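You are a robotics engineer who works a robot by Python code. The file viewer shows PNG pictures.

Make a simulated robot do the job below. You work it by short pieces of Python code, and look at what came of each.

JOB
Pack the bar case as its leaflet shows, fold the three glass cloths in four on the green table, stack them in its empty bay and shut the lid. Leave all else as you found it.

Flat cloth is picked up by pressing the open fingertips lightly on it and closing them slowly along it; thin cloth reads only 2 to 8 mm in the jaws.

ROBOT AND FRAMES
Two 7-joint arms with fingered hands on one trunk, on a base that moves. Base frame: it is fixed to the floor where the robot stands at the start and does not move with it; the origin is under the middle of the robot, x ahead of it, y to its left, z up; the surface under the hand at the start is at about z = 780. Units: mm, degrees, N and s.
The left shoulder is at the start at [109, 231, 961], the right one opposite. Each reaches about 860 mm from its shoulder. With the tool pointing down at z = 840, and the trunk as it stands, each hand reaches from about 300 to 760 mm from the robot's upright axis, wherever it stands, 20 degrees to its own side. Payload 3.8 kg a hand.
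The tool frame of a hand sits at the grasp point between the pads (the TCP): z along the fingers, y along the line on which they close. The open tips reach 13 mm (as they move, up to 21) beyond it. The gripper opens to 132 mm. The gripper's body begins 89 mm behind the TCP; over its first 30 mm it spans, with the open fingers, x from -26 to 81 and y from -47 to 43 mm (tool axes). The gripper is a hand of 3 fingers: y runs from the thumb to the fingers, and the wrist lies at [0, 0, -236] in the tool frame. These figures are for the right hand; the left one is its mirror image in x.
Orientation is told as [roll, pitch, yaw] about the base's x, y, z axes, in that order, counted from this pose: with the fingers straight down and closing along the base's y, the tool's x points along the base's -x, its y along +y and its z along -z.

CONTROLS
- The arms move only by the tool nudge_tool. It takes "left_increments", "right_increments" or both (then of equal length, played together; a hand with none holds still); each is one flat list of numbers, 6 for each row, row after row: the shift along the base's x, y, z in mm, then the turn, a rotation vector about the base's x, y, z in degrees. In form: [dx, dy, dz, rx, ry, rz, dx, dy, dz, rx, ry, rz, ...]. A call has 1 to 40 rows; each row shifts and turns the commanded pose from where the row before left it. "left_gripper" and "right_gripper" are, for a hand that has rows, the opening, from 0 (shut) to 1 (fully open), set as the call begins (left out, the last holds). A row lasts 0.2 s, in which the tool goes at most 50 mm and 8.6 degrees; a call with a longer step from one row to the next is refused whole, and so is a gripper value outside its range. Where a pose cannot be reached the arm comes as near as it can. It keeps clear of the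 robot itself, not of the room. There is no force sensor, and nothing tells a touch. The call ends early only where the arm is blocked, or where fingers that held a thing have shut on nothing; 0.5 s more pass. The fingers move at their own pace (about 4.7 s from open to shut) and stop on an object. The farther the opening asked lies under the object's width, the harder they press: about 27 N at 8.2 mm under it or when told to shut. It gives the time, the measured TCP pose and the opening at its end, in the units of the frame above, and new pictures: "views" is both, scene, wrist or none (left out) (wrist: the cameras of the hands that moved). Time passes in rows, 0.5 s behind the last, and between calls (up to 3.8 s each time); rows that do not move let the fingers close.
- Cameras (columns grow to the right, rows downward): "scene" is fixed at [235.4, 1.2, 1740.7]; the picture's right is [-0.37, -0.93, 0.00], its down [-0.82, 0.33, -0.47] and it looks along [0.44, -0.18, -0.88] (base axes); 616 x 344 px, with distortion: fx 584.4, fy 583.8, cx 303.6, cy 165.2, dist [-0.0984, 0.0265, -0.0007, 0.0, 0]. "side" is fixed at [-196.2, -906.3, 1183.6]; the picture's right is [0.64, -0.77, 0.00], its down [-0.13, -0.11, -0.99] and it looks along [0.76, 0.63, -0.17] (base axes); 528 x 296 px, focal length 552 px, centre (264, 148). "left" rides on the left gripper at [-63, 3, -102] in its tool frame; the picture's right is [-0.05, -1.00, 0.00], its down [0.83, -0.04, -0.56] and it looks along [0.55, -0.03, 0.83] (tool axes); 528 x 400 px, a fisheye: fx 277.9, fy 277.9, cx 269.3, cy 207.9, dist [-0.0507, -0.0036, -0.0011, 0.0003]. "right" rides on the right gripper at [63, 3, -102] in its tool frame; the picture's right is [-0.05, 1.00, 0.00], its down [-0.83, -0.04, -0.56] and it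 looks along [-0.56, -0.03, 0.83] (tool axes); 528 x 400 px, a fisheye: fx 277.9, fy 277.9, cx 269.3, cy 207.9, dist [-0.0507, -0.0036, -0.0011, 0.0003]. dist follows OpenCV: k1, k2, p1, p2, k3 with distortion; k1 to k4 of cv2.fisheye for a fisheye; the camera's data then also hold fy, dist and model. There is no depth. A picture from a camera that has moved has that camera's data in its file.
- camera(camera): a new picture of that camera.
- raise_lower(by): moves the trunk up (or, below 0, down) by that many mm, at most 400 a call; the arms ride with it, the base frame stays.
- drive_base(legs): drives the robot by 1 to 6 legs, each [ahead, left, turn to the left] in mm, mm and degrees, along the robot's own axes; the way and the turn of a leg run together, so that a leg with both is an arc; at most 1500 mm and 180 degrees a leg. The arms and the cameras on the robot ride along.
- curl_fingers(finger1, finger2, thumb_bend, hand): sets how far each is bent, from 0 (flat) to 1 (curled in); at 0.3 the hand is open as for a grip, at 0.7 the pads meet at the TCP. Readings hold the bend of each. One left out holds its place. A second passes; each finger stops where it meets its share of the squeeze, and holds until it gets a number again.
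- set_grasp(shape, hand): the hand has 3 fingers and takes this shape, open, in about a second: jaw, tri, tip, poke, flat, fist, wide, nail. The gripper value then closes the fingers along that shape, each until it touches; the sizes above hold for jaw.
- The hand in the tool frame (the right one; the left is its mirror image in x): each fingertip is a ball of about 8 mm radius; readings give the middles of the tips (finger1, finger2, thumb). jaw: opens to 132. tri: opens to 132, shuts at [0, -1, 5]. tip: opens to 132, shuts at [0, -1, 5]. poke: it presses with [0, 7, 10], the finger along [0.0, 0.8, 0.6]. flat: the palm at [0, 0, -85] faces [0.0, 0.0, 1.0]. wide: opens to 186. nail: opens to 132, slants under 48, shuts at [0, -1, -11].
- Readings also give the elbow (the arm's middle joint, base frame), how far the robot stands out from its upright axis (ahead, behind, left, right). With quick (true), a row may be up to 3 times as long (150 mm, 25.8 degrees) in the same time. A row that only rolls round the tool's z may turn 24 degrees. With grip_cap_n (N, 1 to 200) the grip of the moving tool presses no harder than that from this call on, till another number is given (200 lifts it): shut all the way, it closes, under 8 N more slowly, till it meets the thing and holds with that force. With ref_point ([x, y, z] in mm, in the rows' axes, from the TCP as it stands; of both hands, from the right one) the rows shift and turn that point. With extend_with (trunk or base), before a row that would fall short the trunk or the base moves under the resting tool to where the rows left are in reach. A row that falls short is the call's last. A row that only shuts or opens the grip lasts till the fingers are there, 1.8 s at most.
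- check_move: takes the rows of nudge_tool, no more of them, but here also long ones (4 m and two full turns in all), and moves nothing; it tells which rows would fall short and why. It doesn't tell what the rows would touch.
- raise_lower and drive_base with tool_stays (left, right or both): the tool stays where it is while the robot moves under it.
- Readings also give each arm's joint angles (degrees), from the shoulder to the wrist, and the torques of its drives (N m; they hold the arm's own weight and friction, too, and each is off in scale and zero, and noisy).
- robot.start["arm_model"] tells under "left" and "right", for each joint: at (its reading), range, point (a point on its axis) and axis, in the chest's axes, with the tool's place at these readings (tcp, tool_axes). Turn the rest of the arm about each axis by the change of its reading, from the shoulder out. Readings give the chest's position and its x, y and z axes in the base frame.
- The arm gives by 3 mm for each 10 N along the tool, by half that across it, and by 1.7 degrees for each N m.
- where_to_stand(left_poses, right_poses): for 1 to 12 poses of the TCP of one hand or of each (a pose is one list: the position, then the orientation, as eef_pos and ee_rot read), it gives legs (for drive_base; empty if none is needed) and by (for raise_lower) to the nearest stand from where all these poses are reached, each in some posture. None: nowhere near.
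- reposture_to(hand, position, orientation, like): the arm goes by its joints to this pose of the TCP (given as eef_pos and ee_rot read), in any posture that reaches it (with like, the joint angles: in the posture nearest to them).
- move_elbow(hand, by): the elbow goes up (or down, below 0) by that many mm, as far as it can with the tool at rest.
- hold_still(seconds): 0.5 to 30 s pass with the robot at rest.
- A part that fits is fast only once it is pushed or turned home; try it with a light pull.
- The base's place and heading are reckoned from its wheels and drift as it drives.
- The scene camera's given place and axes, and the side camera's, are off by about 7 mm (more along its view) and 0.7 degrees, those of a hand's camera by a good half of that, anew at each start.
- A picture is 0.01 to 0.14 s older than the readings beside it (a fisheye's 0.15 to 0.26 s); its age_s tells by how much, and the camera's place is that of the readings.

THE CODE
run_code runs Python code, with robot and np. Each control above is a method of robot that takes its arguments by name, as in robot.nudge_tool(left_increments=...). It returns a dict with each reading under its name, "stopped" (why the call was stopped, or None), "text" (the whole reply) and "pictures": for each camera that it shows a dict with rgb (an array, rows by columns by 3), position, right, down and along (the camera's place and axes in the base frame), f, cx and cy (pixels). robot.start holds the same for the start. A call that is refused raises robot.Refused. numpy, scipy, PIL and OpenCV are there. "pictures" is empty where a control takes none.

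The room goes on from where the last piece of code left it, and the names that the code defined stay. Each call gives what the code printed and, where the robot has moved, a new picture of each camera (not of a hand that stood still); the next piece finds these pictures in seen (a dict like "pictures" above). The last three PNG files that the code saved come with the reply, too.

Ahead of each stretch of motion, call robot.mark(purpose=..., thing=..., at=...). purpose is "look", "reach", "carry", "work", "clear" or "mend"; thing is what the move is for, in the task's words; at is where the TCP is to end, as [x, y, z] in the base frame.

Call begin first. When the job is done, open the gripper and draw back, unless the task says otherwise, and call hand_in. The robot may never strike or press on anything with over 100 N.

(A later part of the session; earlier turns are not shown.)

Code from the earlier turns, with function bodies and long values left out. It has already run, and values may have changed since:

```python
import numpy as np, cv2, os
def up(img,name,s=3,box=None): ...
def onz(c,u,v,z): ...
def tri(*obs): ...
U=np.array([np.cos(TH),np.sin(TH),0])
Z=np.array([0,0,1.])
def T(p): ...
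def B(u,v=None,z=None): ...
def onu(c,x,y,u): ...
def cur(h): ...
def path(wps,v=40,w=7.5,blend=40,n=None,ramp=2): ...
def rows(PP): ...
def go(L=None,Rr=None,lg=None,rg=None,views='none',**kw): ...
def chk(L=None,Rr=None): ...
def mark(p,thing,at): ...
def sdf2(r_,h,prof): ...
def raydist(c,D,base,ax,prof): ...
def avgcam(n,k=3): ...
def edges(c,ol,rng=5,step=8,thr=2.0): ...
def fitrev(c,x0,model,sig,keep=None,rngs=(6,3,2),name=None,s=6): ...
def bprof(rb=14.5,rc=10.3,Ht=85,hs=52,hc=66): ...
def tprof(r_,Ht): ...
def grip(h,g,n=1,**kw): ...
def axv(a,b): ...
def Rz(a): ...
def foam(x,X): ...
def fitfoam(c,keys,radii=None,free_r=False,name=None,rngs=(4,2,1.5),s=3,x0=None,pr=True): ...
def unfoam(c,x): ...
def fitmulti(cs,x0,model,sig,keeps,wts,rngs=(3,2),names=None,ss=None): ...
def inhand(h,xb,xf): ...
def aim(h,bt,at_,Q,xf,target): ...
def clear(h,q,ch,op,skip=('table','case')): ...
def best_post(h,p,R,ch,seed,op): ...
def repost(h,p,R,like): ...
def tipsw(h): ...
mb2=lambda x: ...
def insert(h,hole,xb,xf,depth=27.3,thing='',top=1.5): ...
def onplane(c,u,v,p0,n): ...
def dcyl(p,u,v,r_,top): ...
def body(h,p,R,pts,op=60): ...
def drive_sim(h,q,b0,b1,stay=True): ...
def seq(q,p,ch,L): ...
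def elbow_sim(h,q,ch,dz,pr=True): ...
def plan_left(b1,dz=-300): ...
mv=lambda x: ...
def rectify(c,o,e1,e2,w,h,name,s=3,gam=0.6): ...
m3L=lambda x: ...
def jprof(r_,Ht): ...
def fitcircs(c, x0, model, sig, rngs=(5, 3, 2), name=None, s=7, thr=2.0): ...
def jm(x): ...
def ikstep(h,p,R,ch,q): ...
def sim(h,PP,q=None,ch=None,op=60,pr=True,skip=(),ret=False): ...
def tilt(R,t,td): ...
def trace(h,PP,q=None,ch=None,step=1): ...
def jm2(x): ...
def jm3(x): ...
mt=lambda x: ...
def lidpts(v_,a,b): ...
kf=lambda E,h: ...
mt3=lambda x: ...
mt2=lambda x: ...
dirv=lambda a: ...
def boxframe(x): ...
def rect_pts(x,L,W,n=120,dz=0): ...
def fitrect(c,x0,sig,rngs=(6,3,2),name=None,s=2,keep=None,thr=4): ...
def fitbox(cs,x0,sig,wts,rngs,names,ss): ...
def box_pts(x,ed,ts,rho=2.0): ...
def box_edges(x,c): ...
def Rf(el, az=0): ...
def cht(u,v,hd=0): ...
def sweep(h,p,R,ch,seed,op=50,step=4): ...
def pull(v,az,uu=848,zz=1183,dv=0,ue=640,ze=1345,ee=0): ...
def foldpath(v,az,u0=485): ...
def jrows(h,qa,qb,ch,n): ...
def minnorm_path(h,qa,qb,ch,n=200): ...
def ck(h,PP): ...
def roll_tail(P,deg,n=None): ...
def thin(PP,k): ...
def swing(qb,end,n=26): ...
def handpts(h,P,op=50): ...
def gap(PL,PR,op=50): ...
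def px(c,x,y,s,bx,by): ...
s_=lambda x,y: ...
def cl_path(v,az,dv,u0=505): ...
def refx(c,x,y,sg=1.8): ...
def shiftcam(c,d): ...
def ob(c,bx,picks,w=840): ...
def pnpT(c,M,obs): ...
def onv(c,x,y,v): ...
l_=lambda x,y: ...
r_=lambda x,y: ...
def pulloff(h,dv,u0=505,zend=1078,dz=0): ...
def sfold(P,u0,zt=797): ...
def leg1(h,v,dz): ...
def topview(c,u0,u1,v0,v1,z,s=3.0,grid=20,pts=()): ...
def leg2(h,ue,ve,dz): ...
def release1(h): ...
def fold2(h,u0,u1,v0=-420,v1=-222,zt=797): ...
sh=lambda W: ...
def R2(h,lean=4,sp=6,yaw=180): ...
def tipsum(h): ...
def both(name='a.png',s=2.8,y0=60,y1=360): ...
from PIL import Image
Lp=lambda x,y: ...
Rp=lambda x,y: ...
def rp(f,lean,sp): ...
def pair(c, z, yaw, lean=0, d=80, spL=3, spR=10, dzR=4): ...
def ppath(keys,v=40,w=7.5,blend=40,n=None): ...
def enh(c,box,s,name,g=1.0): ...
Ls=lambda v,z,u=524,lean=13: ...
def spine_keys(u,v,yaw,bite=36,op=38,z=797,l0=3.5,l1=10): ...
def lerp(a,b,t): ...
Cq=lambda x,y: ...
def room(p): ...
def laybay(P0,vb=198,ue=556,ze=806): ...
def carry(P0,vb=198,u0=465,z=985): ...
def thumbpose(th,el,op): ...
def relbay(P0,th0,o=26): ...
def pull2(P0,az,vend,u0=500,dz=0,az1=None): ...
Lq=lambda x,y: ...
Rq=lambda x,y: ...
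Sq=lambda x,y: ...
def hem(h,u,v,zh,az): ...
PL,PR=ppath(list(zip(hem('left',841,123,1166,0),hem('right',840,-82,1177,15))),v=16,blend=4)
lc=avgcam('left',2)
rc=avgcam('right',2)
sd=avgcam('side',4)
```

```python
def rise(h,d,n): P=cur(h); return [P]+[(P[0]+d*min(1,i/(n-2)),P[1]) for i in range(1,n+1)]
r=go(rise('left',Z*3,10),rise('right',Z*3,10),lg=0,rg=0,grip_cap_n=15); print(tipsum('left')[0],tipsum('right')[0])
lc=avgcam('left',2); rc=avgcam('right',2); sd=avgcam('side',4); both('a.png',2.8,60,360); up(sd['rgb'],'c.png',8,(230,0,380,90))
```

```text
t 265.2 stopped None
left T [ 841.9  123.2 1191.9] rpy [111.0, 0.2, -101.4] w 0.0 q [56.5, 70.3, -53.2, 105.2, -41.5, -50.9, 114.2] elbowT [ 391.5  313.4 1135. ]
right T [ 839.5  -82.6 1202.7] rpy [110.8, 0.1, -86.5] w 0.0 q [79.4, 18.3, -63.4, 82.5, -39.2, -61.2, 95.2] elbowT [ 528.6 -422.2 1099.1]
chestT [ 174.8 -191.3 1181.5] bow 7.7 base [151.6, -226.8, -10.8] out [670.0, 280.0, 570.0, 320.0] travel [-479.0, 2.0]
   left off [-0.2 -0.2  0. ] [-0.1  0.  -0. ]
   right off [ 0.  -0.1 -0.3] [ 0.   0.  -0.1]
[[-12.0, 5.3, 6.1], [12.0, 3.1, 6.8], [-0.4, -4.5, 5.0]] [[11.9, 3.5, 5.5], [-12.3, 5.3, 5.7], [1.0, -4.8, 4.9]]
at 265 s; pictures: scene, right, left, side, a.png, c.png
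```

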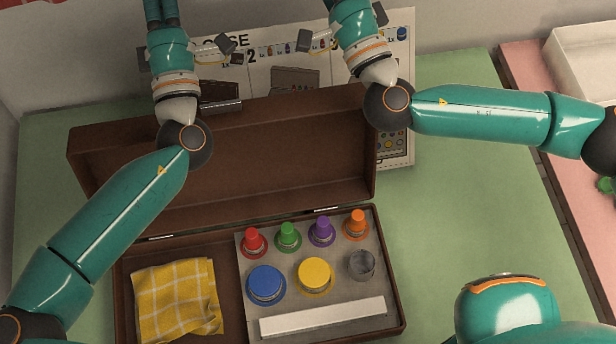

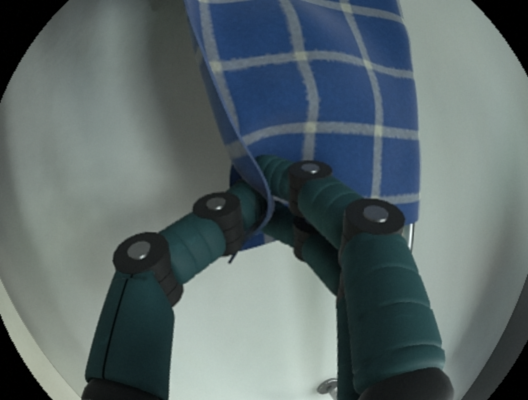

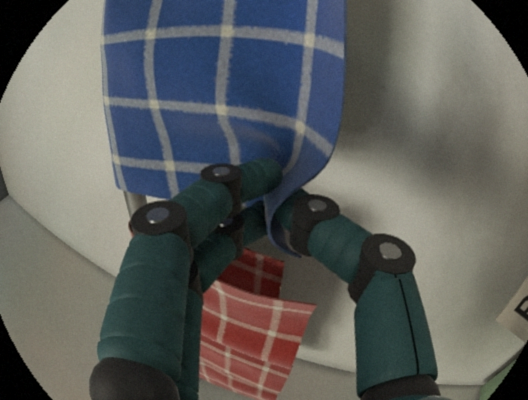

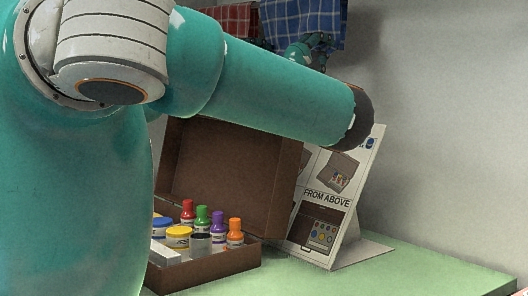

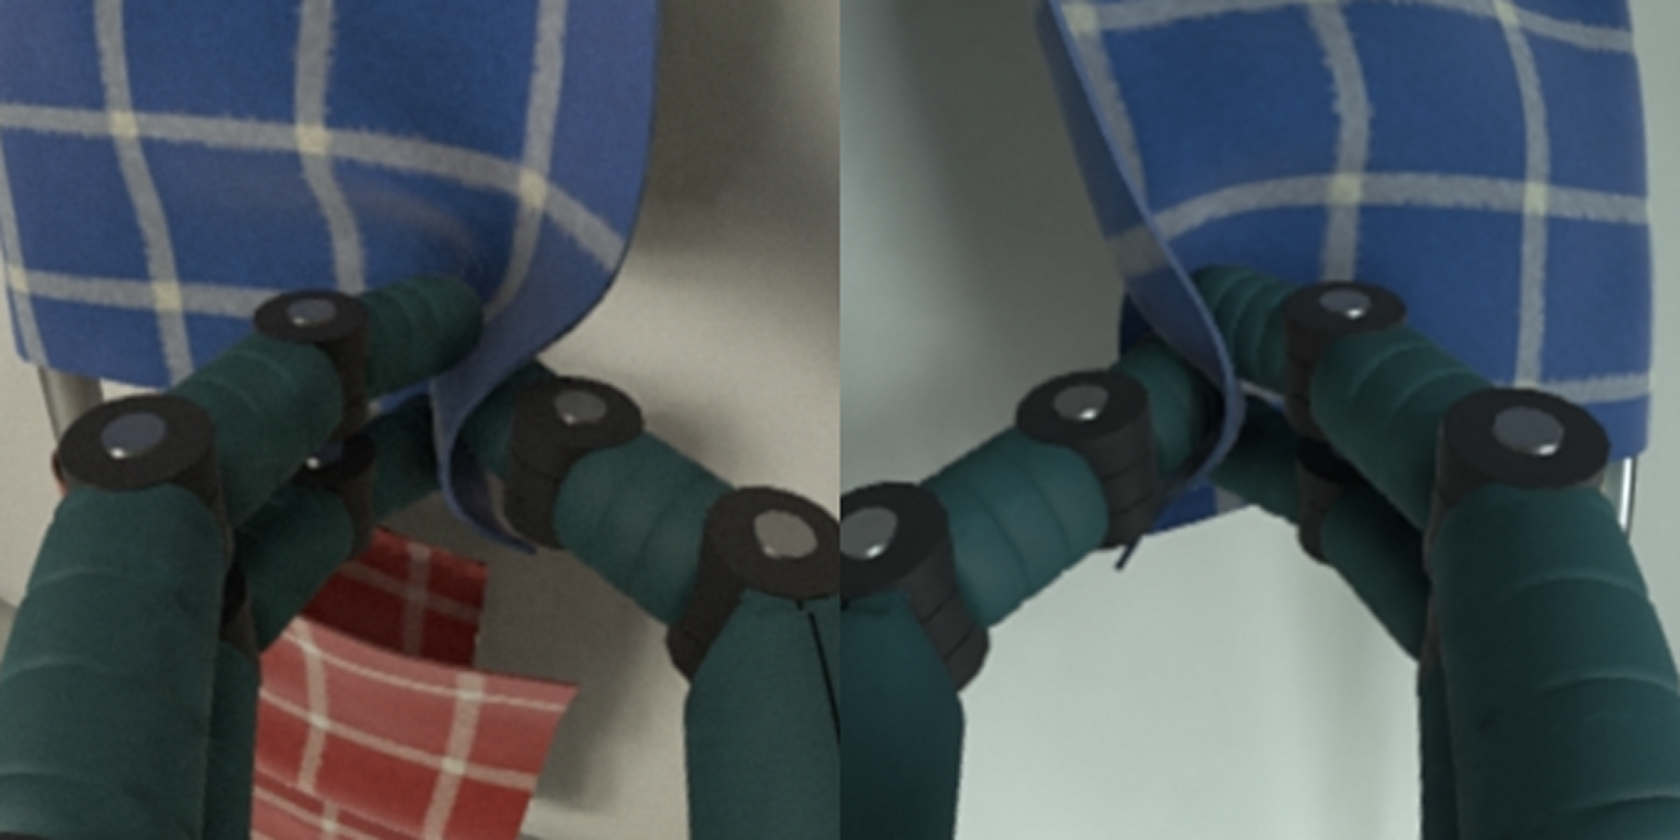

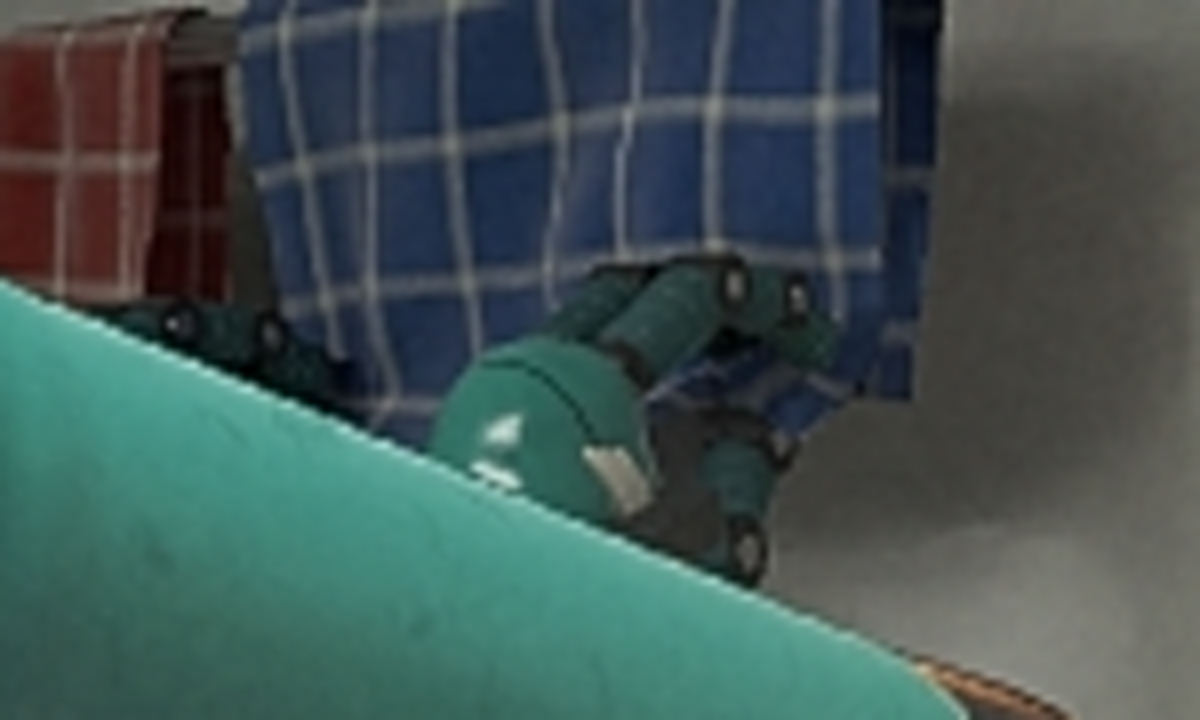

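```python
KL=pull2(cur('left'),0,-204,u0=497); KR=pull2(cur('right'),15,-414,u0=497,dz=4)
PLc,PRc=ppath(list(zip(KL,KR)),v=34,w=7); print(len(PLc),gap(PLc,PRc,5).min())
sim('left',PLc,op=5); sim('right',PRc,op=5)
print([round(float(np.linalg.norm(a[0]-b[0]))) for a,b in zip(PLc,PRc)])
t=robot.check_move(left_increments=rows(PLc),right_increments=rows(PRc))['text']; print(t[:600])
if t.startswith('every'):
    mark('carry','blue glass cloth',PLc[-1][0])
    r=go(PLc,PRc); print(tipsum('left')[0],tipsum('right')[0])
    lc=avgcam('left',2); rc=avgcam('right',2); sd=avgcam('side',4); both('a.png',2.4,0,400); up(sd['rgb'],'c.png',4,(140,60,420,296))
```

```text
26 44
left 25 rows err 0.0 q [114.  39. -73. 113. 111. -87.  98.] elb [ 513.   95. 1319.] margin [47. 44. 74. 13. 52. 13. 60.] dq 19 {'rail': (-12, 'fing', 1)}
right 25 rows err 0.0 q [ 98.  84. -65. 133. 114. -92.  73.] elb [ 383. -689. 1295.] margin [51. 41. 82. 11. 48.  2. 79.] dq 15 {'rail': (-10, 'fing', 1)}
[206, 206, 206, 206, 206, 206, 206, 206, 206, 207, 208, 210, 210, 210, 210, 210, 210, 210, 210, 210, 210, 210, 210, 210, 210, 210]
every row is in reach
left fingertips at the last pose, as now bent (base frame): [[449.0, -311.0, 1072.0], [453.0, -288.0, 1072.0], [441.0, -298.0, 1073.0]]
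right fingertips at the last pose, as now bent (base frame): [[411.0, -494.0, 1076.0], [408.0, -518.0, 1076.0], [401.0, -504.0, 1077.0]]
t 270.8 stopped None
left T [ 495.6 -204.  1077.9] rpy [-0.1, -0.1, -101.3] w 0.0 q [110.1, 37.7, -68.9, 113.5, 108.9, -90.9, 100.3] elbowT [ 520.8   93.8 1300. ]
right T [ 497.2 -414.1 1081.7] rpy [0.1, 0.2, -101.5] w 0.0 q [94.5, 83.4, -60.1, 132.8, 113.6, -94.0, 73.3] elbowT [ 386.5 -691.  1285. ]
chestT [ 175.2 -191.4 1181.4] bow 7.8 base [151.6, -226.8, -10.8] out [400.0, 280.0, 340.0, 560.0] travel [-479.0, 2.0]
   left off [-1.4  0.  -0.1] [-0.1  0.1  0.2]
   right off [ 0.2 -0.1 -0.3] [ 0.2 -0.1 -0. ]
[[-12.0, 5.3, 6.1], [12.1, 5.2, 6.8], [-0.4, -4.4, 3.5]] [[11.8, 6.3, 6.6], [-12.3, 5.3, 5.7], [-0.5, -1.9, 4.2]]
at 271 s; pictures: scene, right, left, side, a.png, c.png
```

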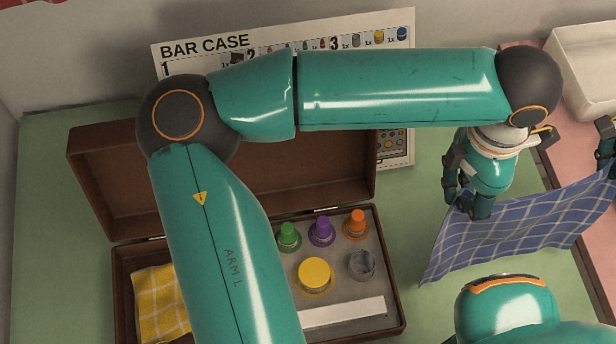

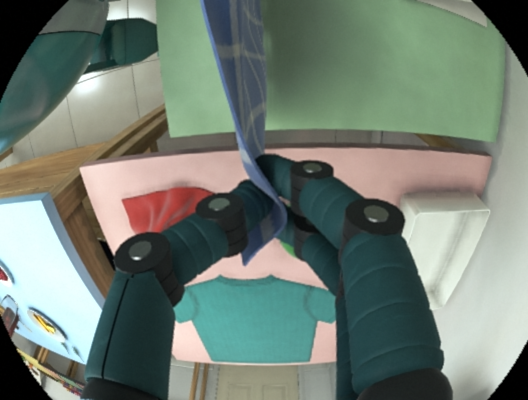

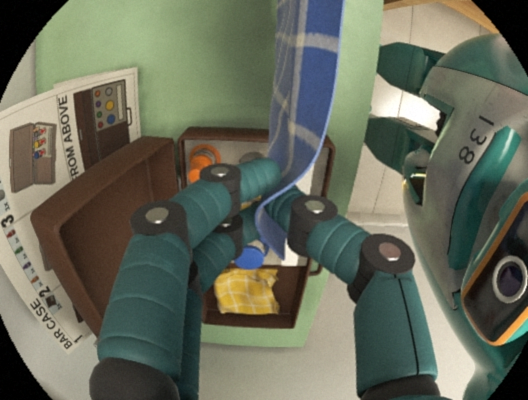

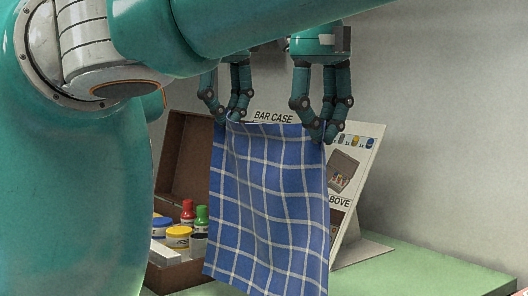

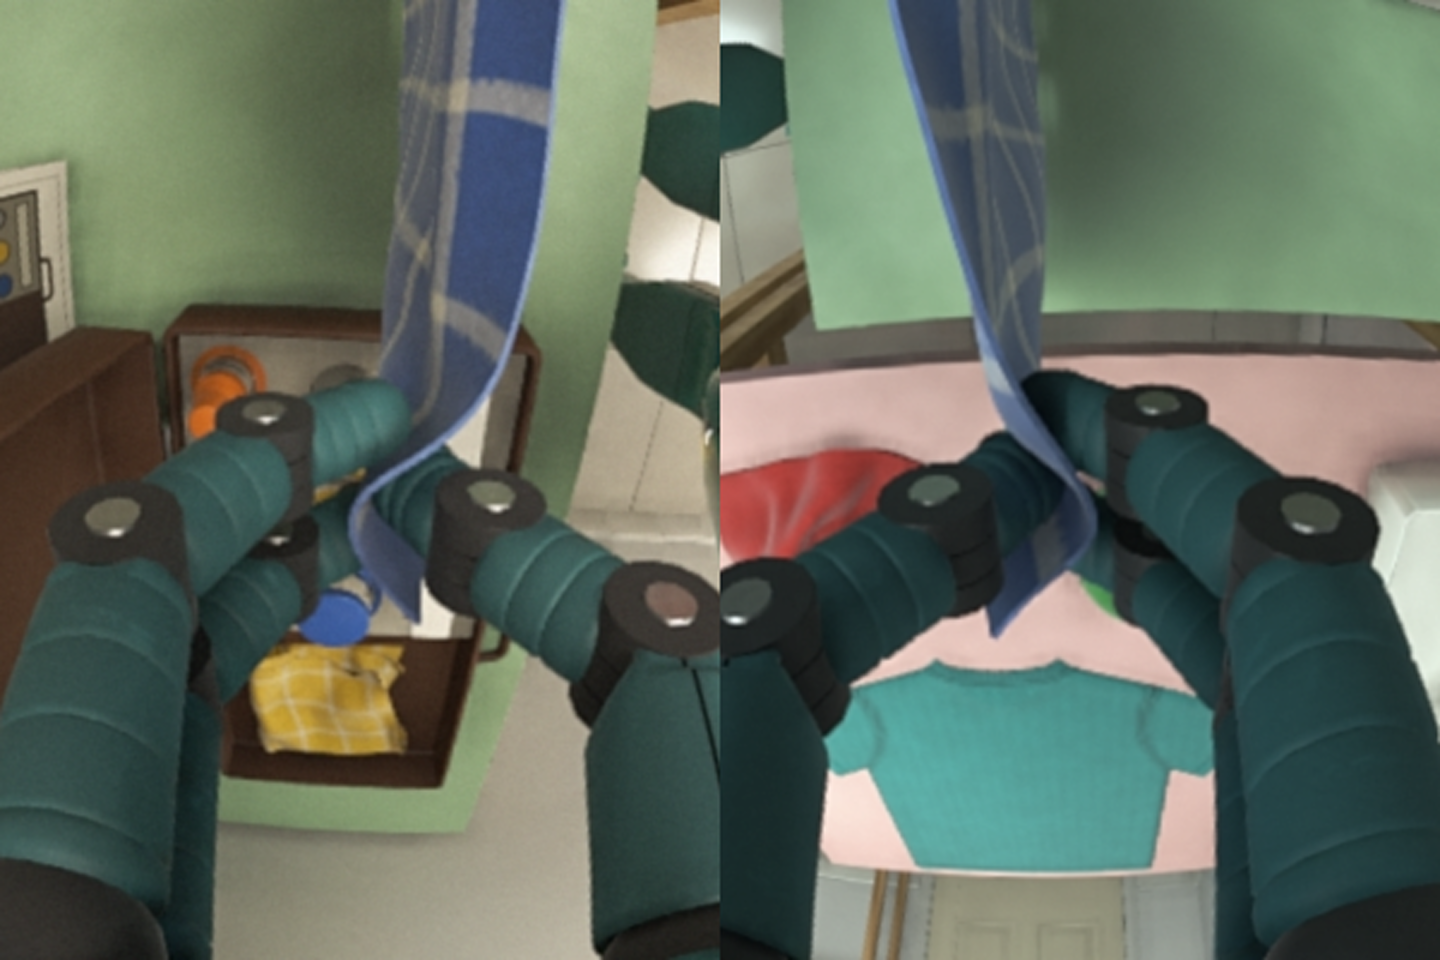

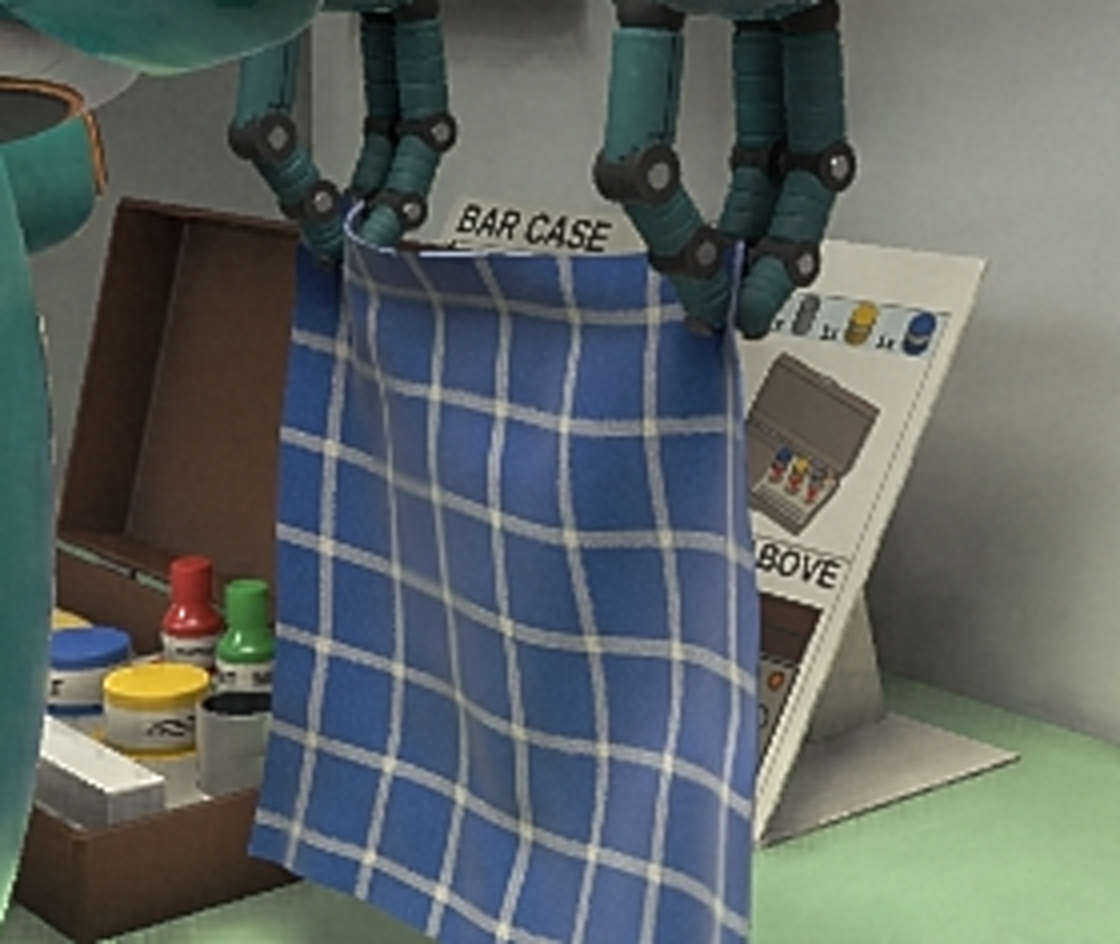

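```python
sc=avgcam('scene',4); up(sc['rgb'],'b.png',5,(400,150,616,320))
Sq=lambda x,y: px(sd,x,y,4,140,60)
o=tri(Sq(251,856),(sc,419.5,285)); print(T(o[0]),o[1])
for u in (470,485,500): print(T(onu(*Sq(251,856),u)), T(onu(*Sq(752,944),u)))
```

```text
[ 458.7 -184.5  820.5] [2.6, 2.6]
[ 470.  -162.1  809.4] [ 470.  -460.9  875.2]
[ 485.  -138.4  797.9] [ 485.  -446.4  865.8]
[ 500.  -114.6  786.5] [ 500.  -431.9  856.4]
at 272 s; pictures: b.png
```

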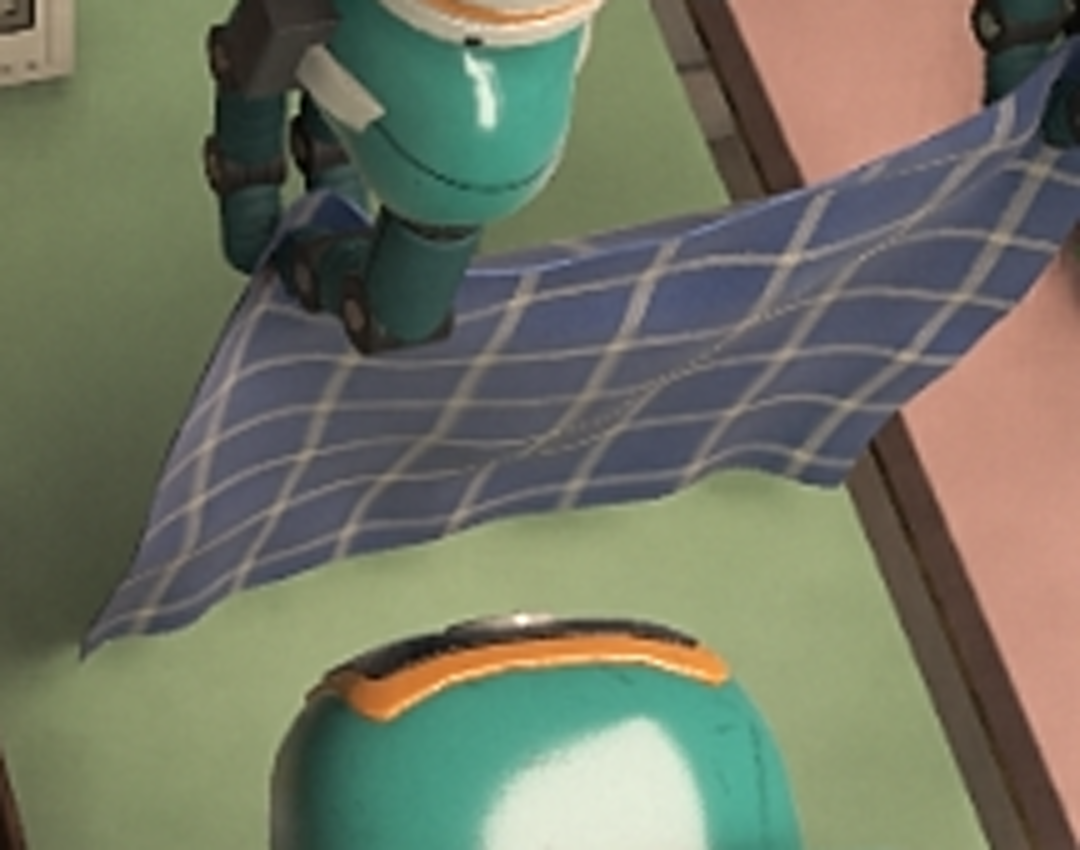

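```python
for xy in [(85,658),(250,590),(400,550),(560,510),(680,490),(745,470),(840,487)]: print(T(onz(*px(sc,*xy,5,400,150),821)).round(0))
def leg1b(h,v,dz,u0=503,u1=646): p,R=cur(h); return [(p,R),(B(u0,v,1054+dz),Rf(-90),10),(B(u0+25,v,1032+dz),Rf(-90),10),(B(u1,v,903+dz),Rf(-88))]
WL=leg1b('left',-204,0); WR=leg1b('right',-414,4)
n=len(path(WL,v=18))-1; PL=path(WL,n=n); PR=path(WR,n=n); sim('left',PL,op=5); sim('right',PR,op=5)
t=robot.check_move(left_increments=rows(PL),right_increments=rows(PR))['text']; print(n,t[:100])
```

```text
[ 468. -183.  821.]
[ 480. -243.  821.]
[ 483. -296.  821.]
[ 486. -354.  821.]
[ 485. -397.  821.]
[ 487. -422.  821.]
[ 475. -452.  821.]
left 15 rows err 0.0 q [ 95.  29. -83.  86.  89. -79.  77.] elb [ 539.   73. 1192.] margin [60. 52. 64. 30. 56. 24. 72.] dq 3 {'lid': (19, 'block', 15)}
right 15 rows err 0.0 q [ 79.  65. -73. 106.  86. -81.  58.] elb [ 457. -648. 1188.] margin [76. 64. 74. 11. 51. 22. 99.] dq 3 {}
15 every row is in reach
left fingertips at the last pose, as now bent (base frame): [[596.0, -341.0, 8
at 272 s; pictures: scene, side
```

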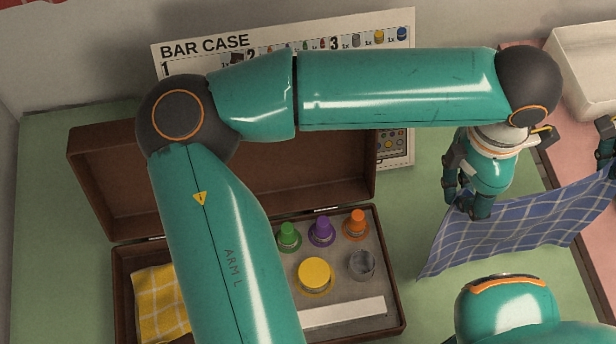

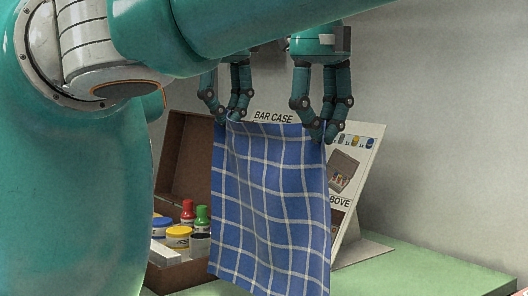

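```python
mark('work','blue glass cloth',B(545,-204,806))
r=go(PL,PR)
sc=avgcam('scene',4); sd=avgcam('side',4); lc=avgcam('left',2); rc=avgcam('right',2)
topview(sc,440,700,-490,-150,783,3).save('a.png'); up(sd['rgb'],'c.png',5,(180,160,420,296))
Image.fromarray(np.hstack([np.array(topview(lc,440,700,-330,-150,783,3)),np.array(topview(rc,440,700,-490,-310,787,3))])).save('b.png')
```

```text
t 275.5 stopped None
left T [ 646.7 -203.9  902.8] rpy [2.0, -0.1, -101.4] w 0.0 q [93.7, 28.6, -82.5, 85.9, 88.4, -79.5, 76.2] elbowT [ 537.9   73.8 1190.1]
right T [ 645.9 -414.3  907. ] rpy [1.8, -0.4, -101.6] w 0.0 q [78.8, 64.2, -73.7, 105.1, 86.1, -80.8, 58.4] elbowT [ 458.1 -645.7 1188.9]
chestT [ 173.9 -191.4 1182.4] bow 7.4 base [151.6, -226.8, -10.8] out [500.0, 280.0, 330.0, 530.0] travel [-479.0, 2.0]
   left off [ 0.7  0.1 -0.2] [-0.1  0.   0.1]
   right off [-0.1 -0.3  0. ] [-0.4  0.3 -0.1]
at 276 s; pictures: scene, right, left, side, a.png, c.png, b.png
```

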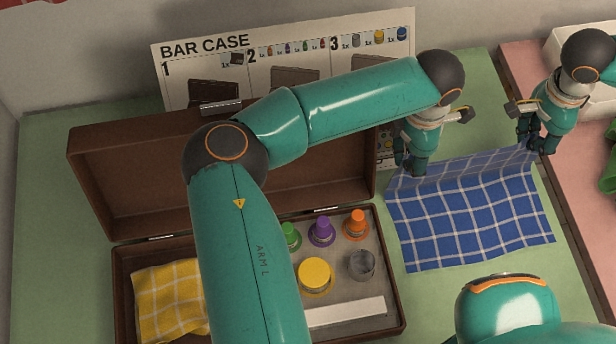

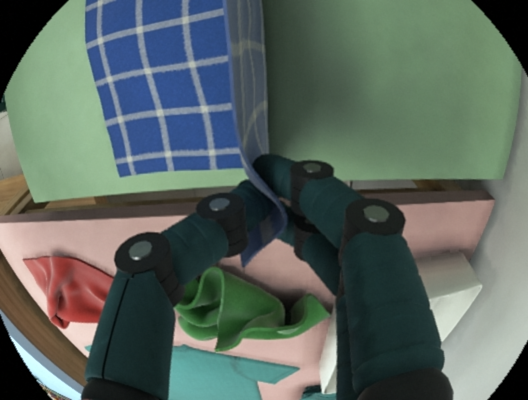

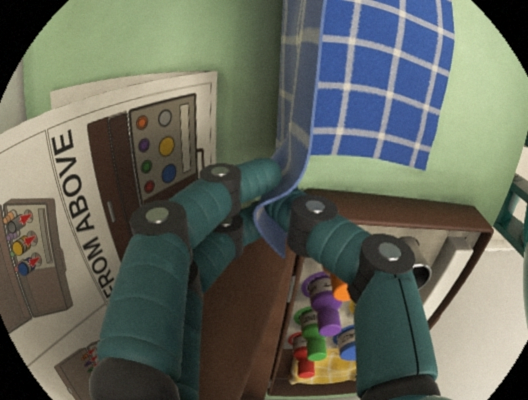

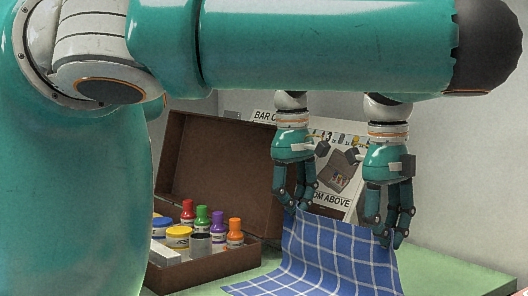

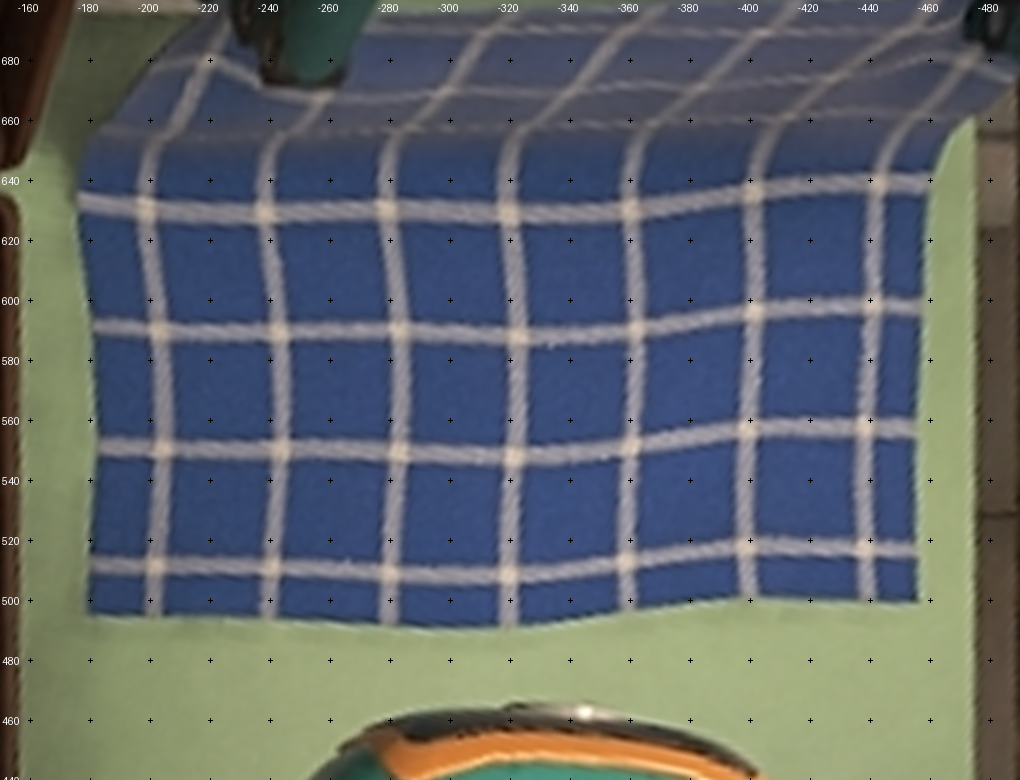

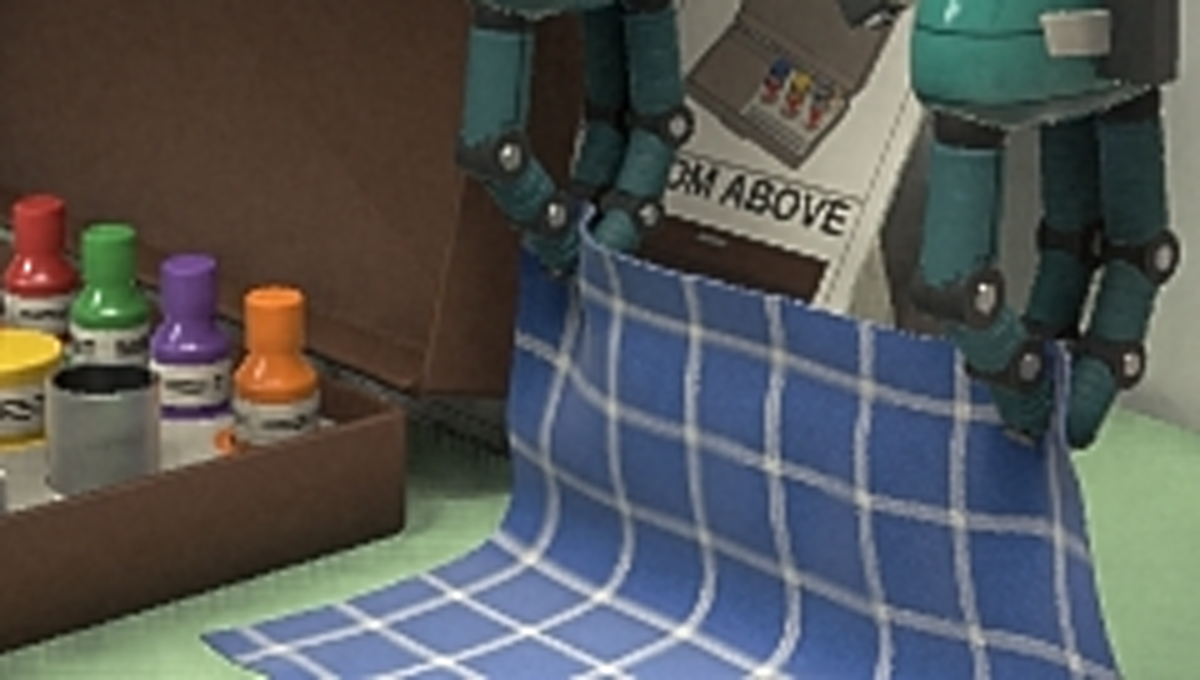

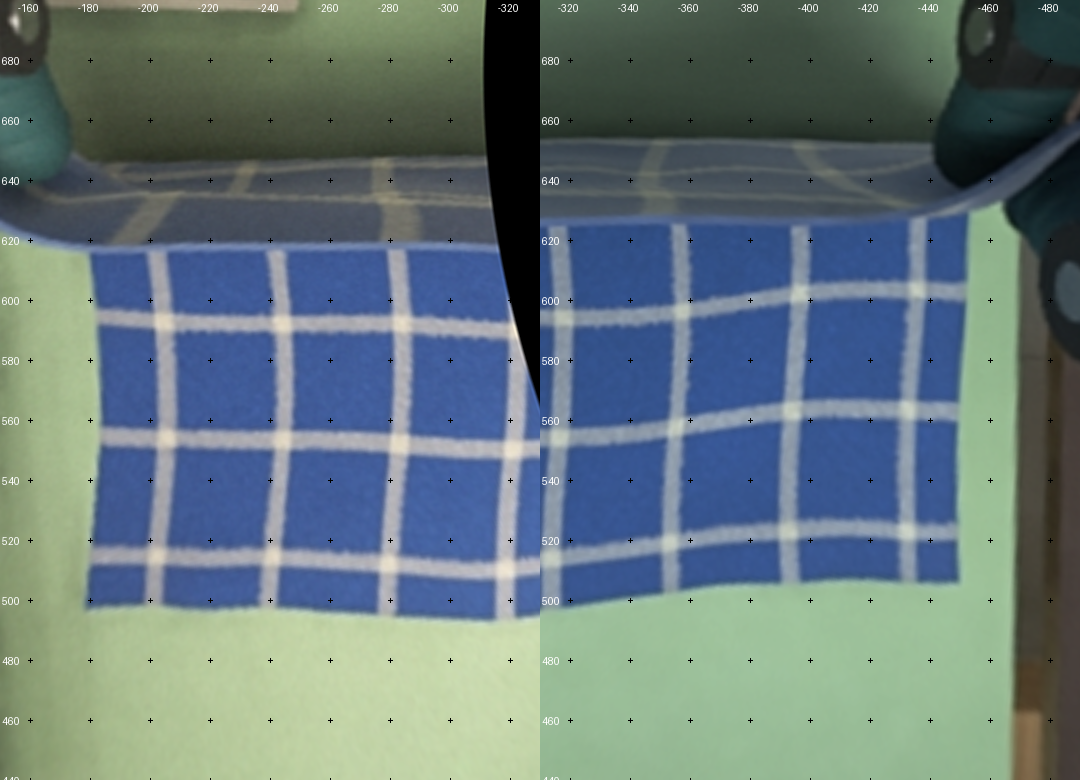

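```python
WL=leg2('left',545,-201,0); WR=leg2('right',553,-411,3)
n=len(path(WL,v=14,blend=20))-1; PL=path(WL,n=n,blend=20); PR=path(WR,n=n,blend=20); sim('left',PL,op=5); sim('right',PR,op=5)
t=robot.check_move(left_increments=rows(PL),right_increments=rows(PR))['text']; print(n,t[:100])
if t.startswith('every'):
    r=go(PL,PR)
    sc=avgcam('scene',4); sd=avgcam('side',4); lc=avgcam('left',2); rc=avgcam('right',2)
    topview(sc,440,700,-490,-150,785,3).save('a.png'); up(sd['rgb'],'c.png',5,(180,160,420,296)); both('b.png',2.4,0,400)
```

```text
left 13 rows err 0.0 q [ 86.  26. -95. 111.  58. -76. 110.] elb [ 532.   75. 1137.] margin [76. 49. 52. 33. 76. 36. 62.] dq 4 {'table': (7, 'fing', 13), 'case': (31, 'fing', 12), 'lid': (21, 'block', 1)}
right 13 rows err 0.0 q [ 62.  68. -81. 130.  49. -71.  84.] elb [ 413. -681. 1135.] margin [92. 78. 66. 14. 79. 35. 88.] dq 4 {'table': (10, 'fing', 13)}
13 every row is in reach
left fingertips at the last pose, as now bent (base frame): [[498.0, -319.0, 8
t 278.8 stopped None
left T [ 544.9 -200.9  804.3] rpy [14.9, 0.2, -101.4] w 0.0 q [87.5, 25.9, -96.0, 111.2, 58.7, -75.2, 110.7] elbowT [ 534.5   72.1 1140.8]
right T [ 552.7 -410.7  807.8] rpy [15.4, 0.0, -101.6] w 0.0 q [63.0, 68.6, -81.5, 130.5, 48.9, -70.6, 85.0] elbowT [ 414.1 -681.  1136. ]
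chestT [ 174.9 -191.3 1181.8] bow 7.6 base [151.6, -226.8, -10.8] out [410.0, 280.0, 330.0, 560.0] travel [-479.0, 2.0]
   left off [-0.1  0.1  0.3] [0.2 0.1 0.1]
   right off [-0.3  0.3  0.8] [-0.1 -0.4 -0.1]
at 279 s; pictures: scene, right, left, side, a.png, c.png, b.png
```

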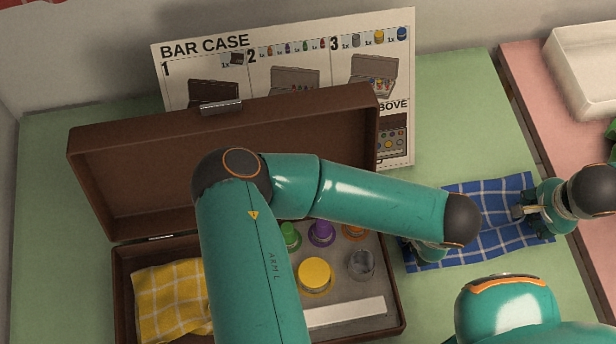

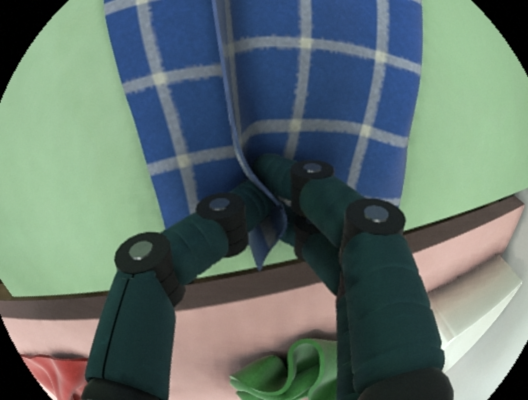

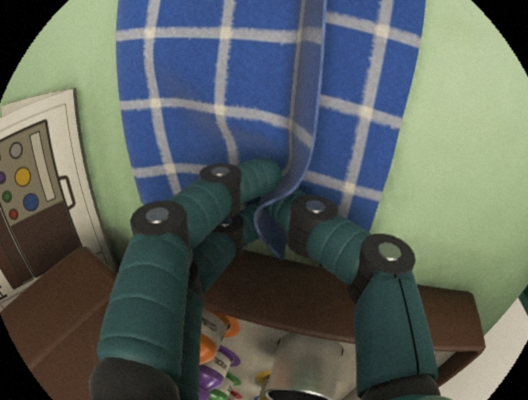

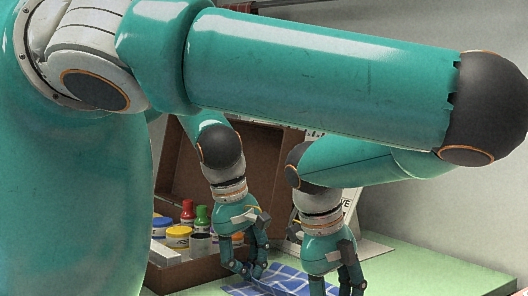

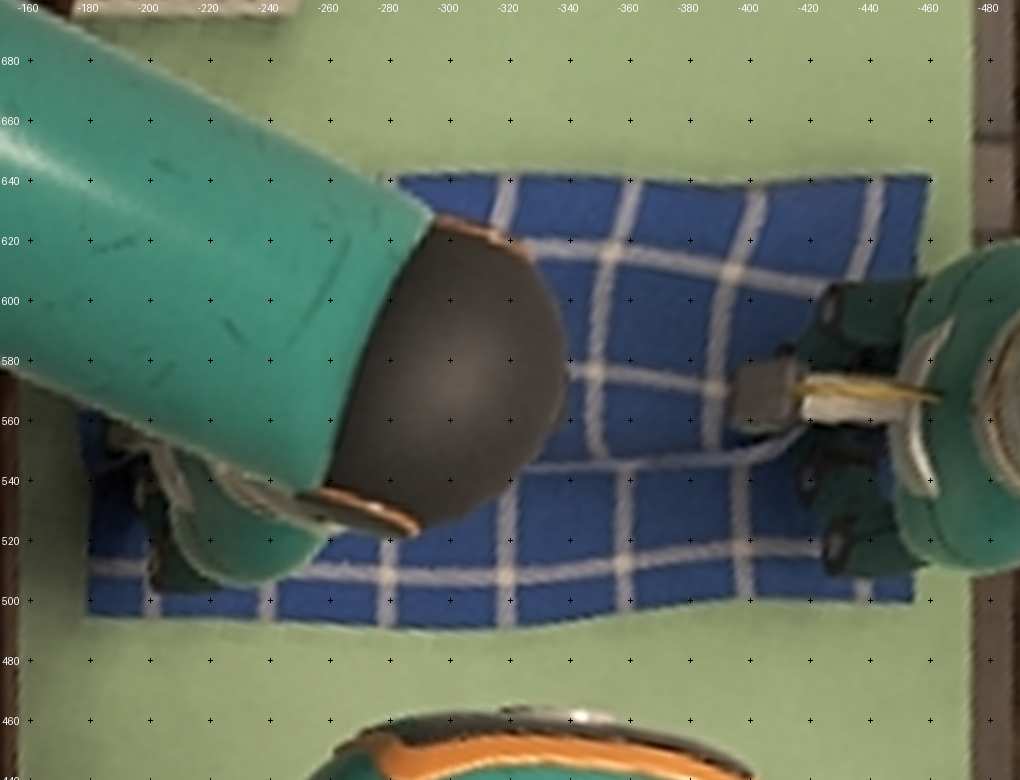

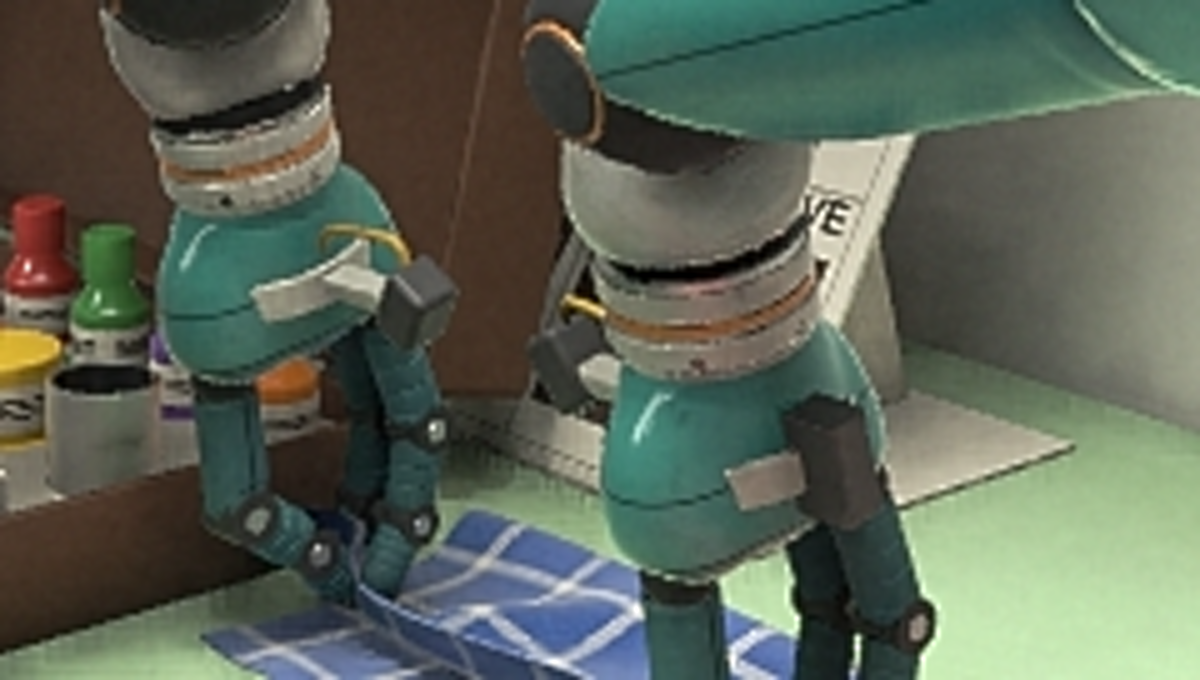

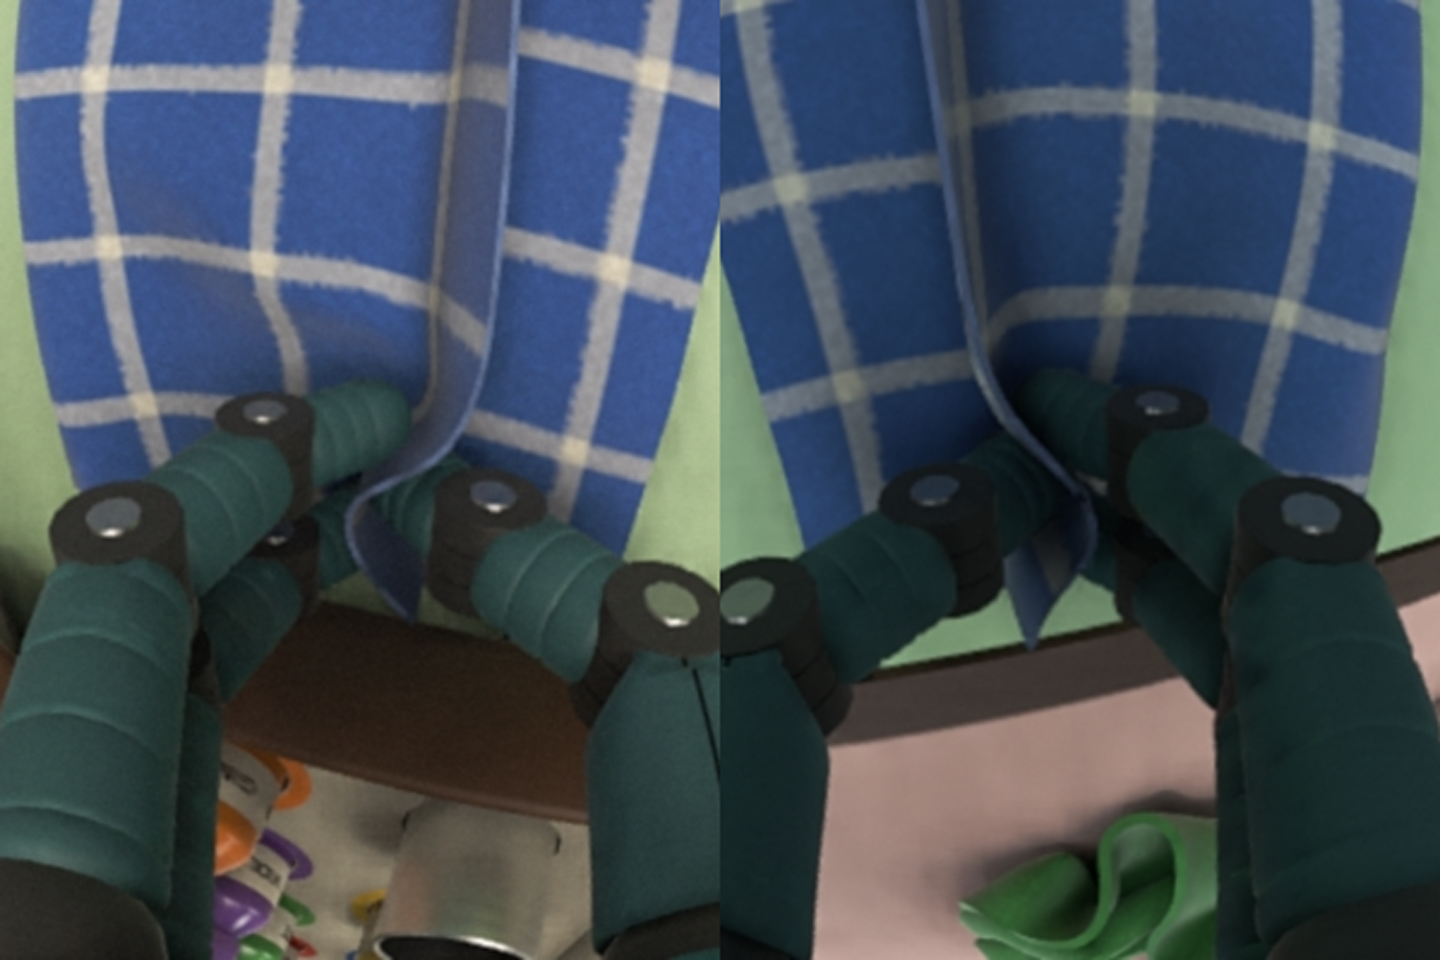

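```python
Image.fromarray(np.hstack([np.array(topview(lc,460,680,-330,-150,786,3.5)),np.array(topview(rc,460,680,-490,-310,790,3.5))])).save('b.png')
```

```text
at 279 s; pictures: b.png
```

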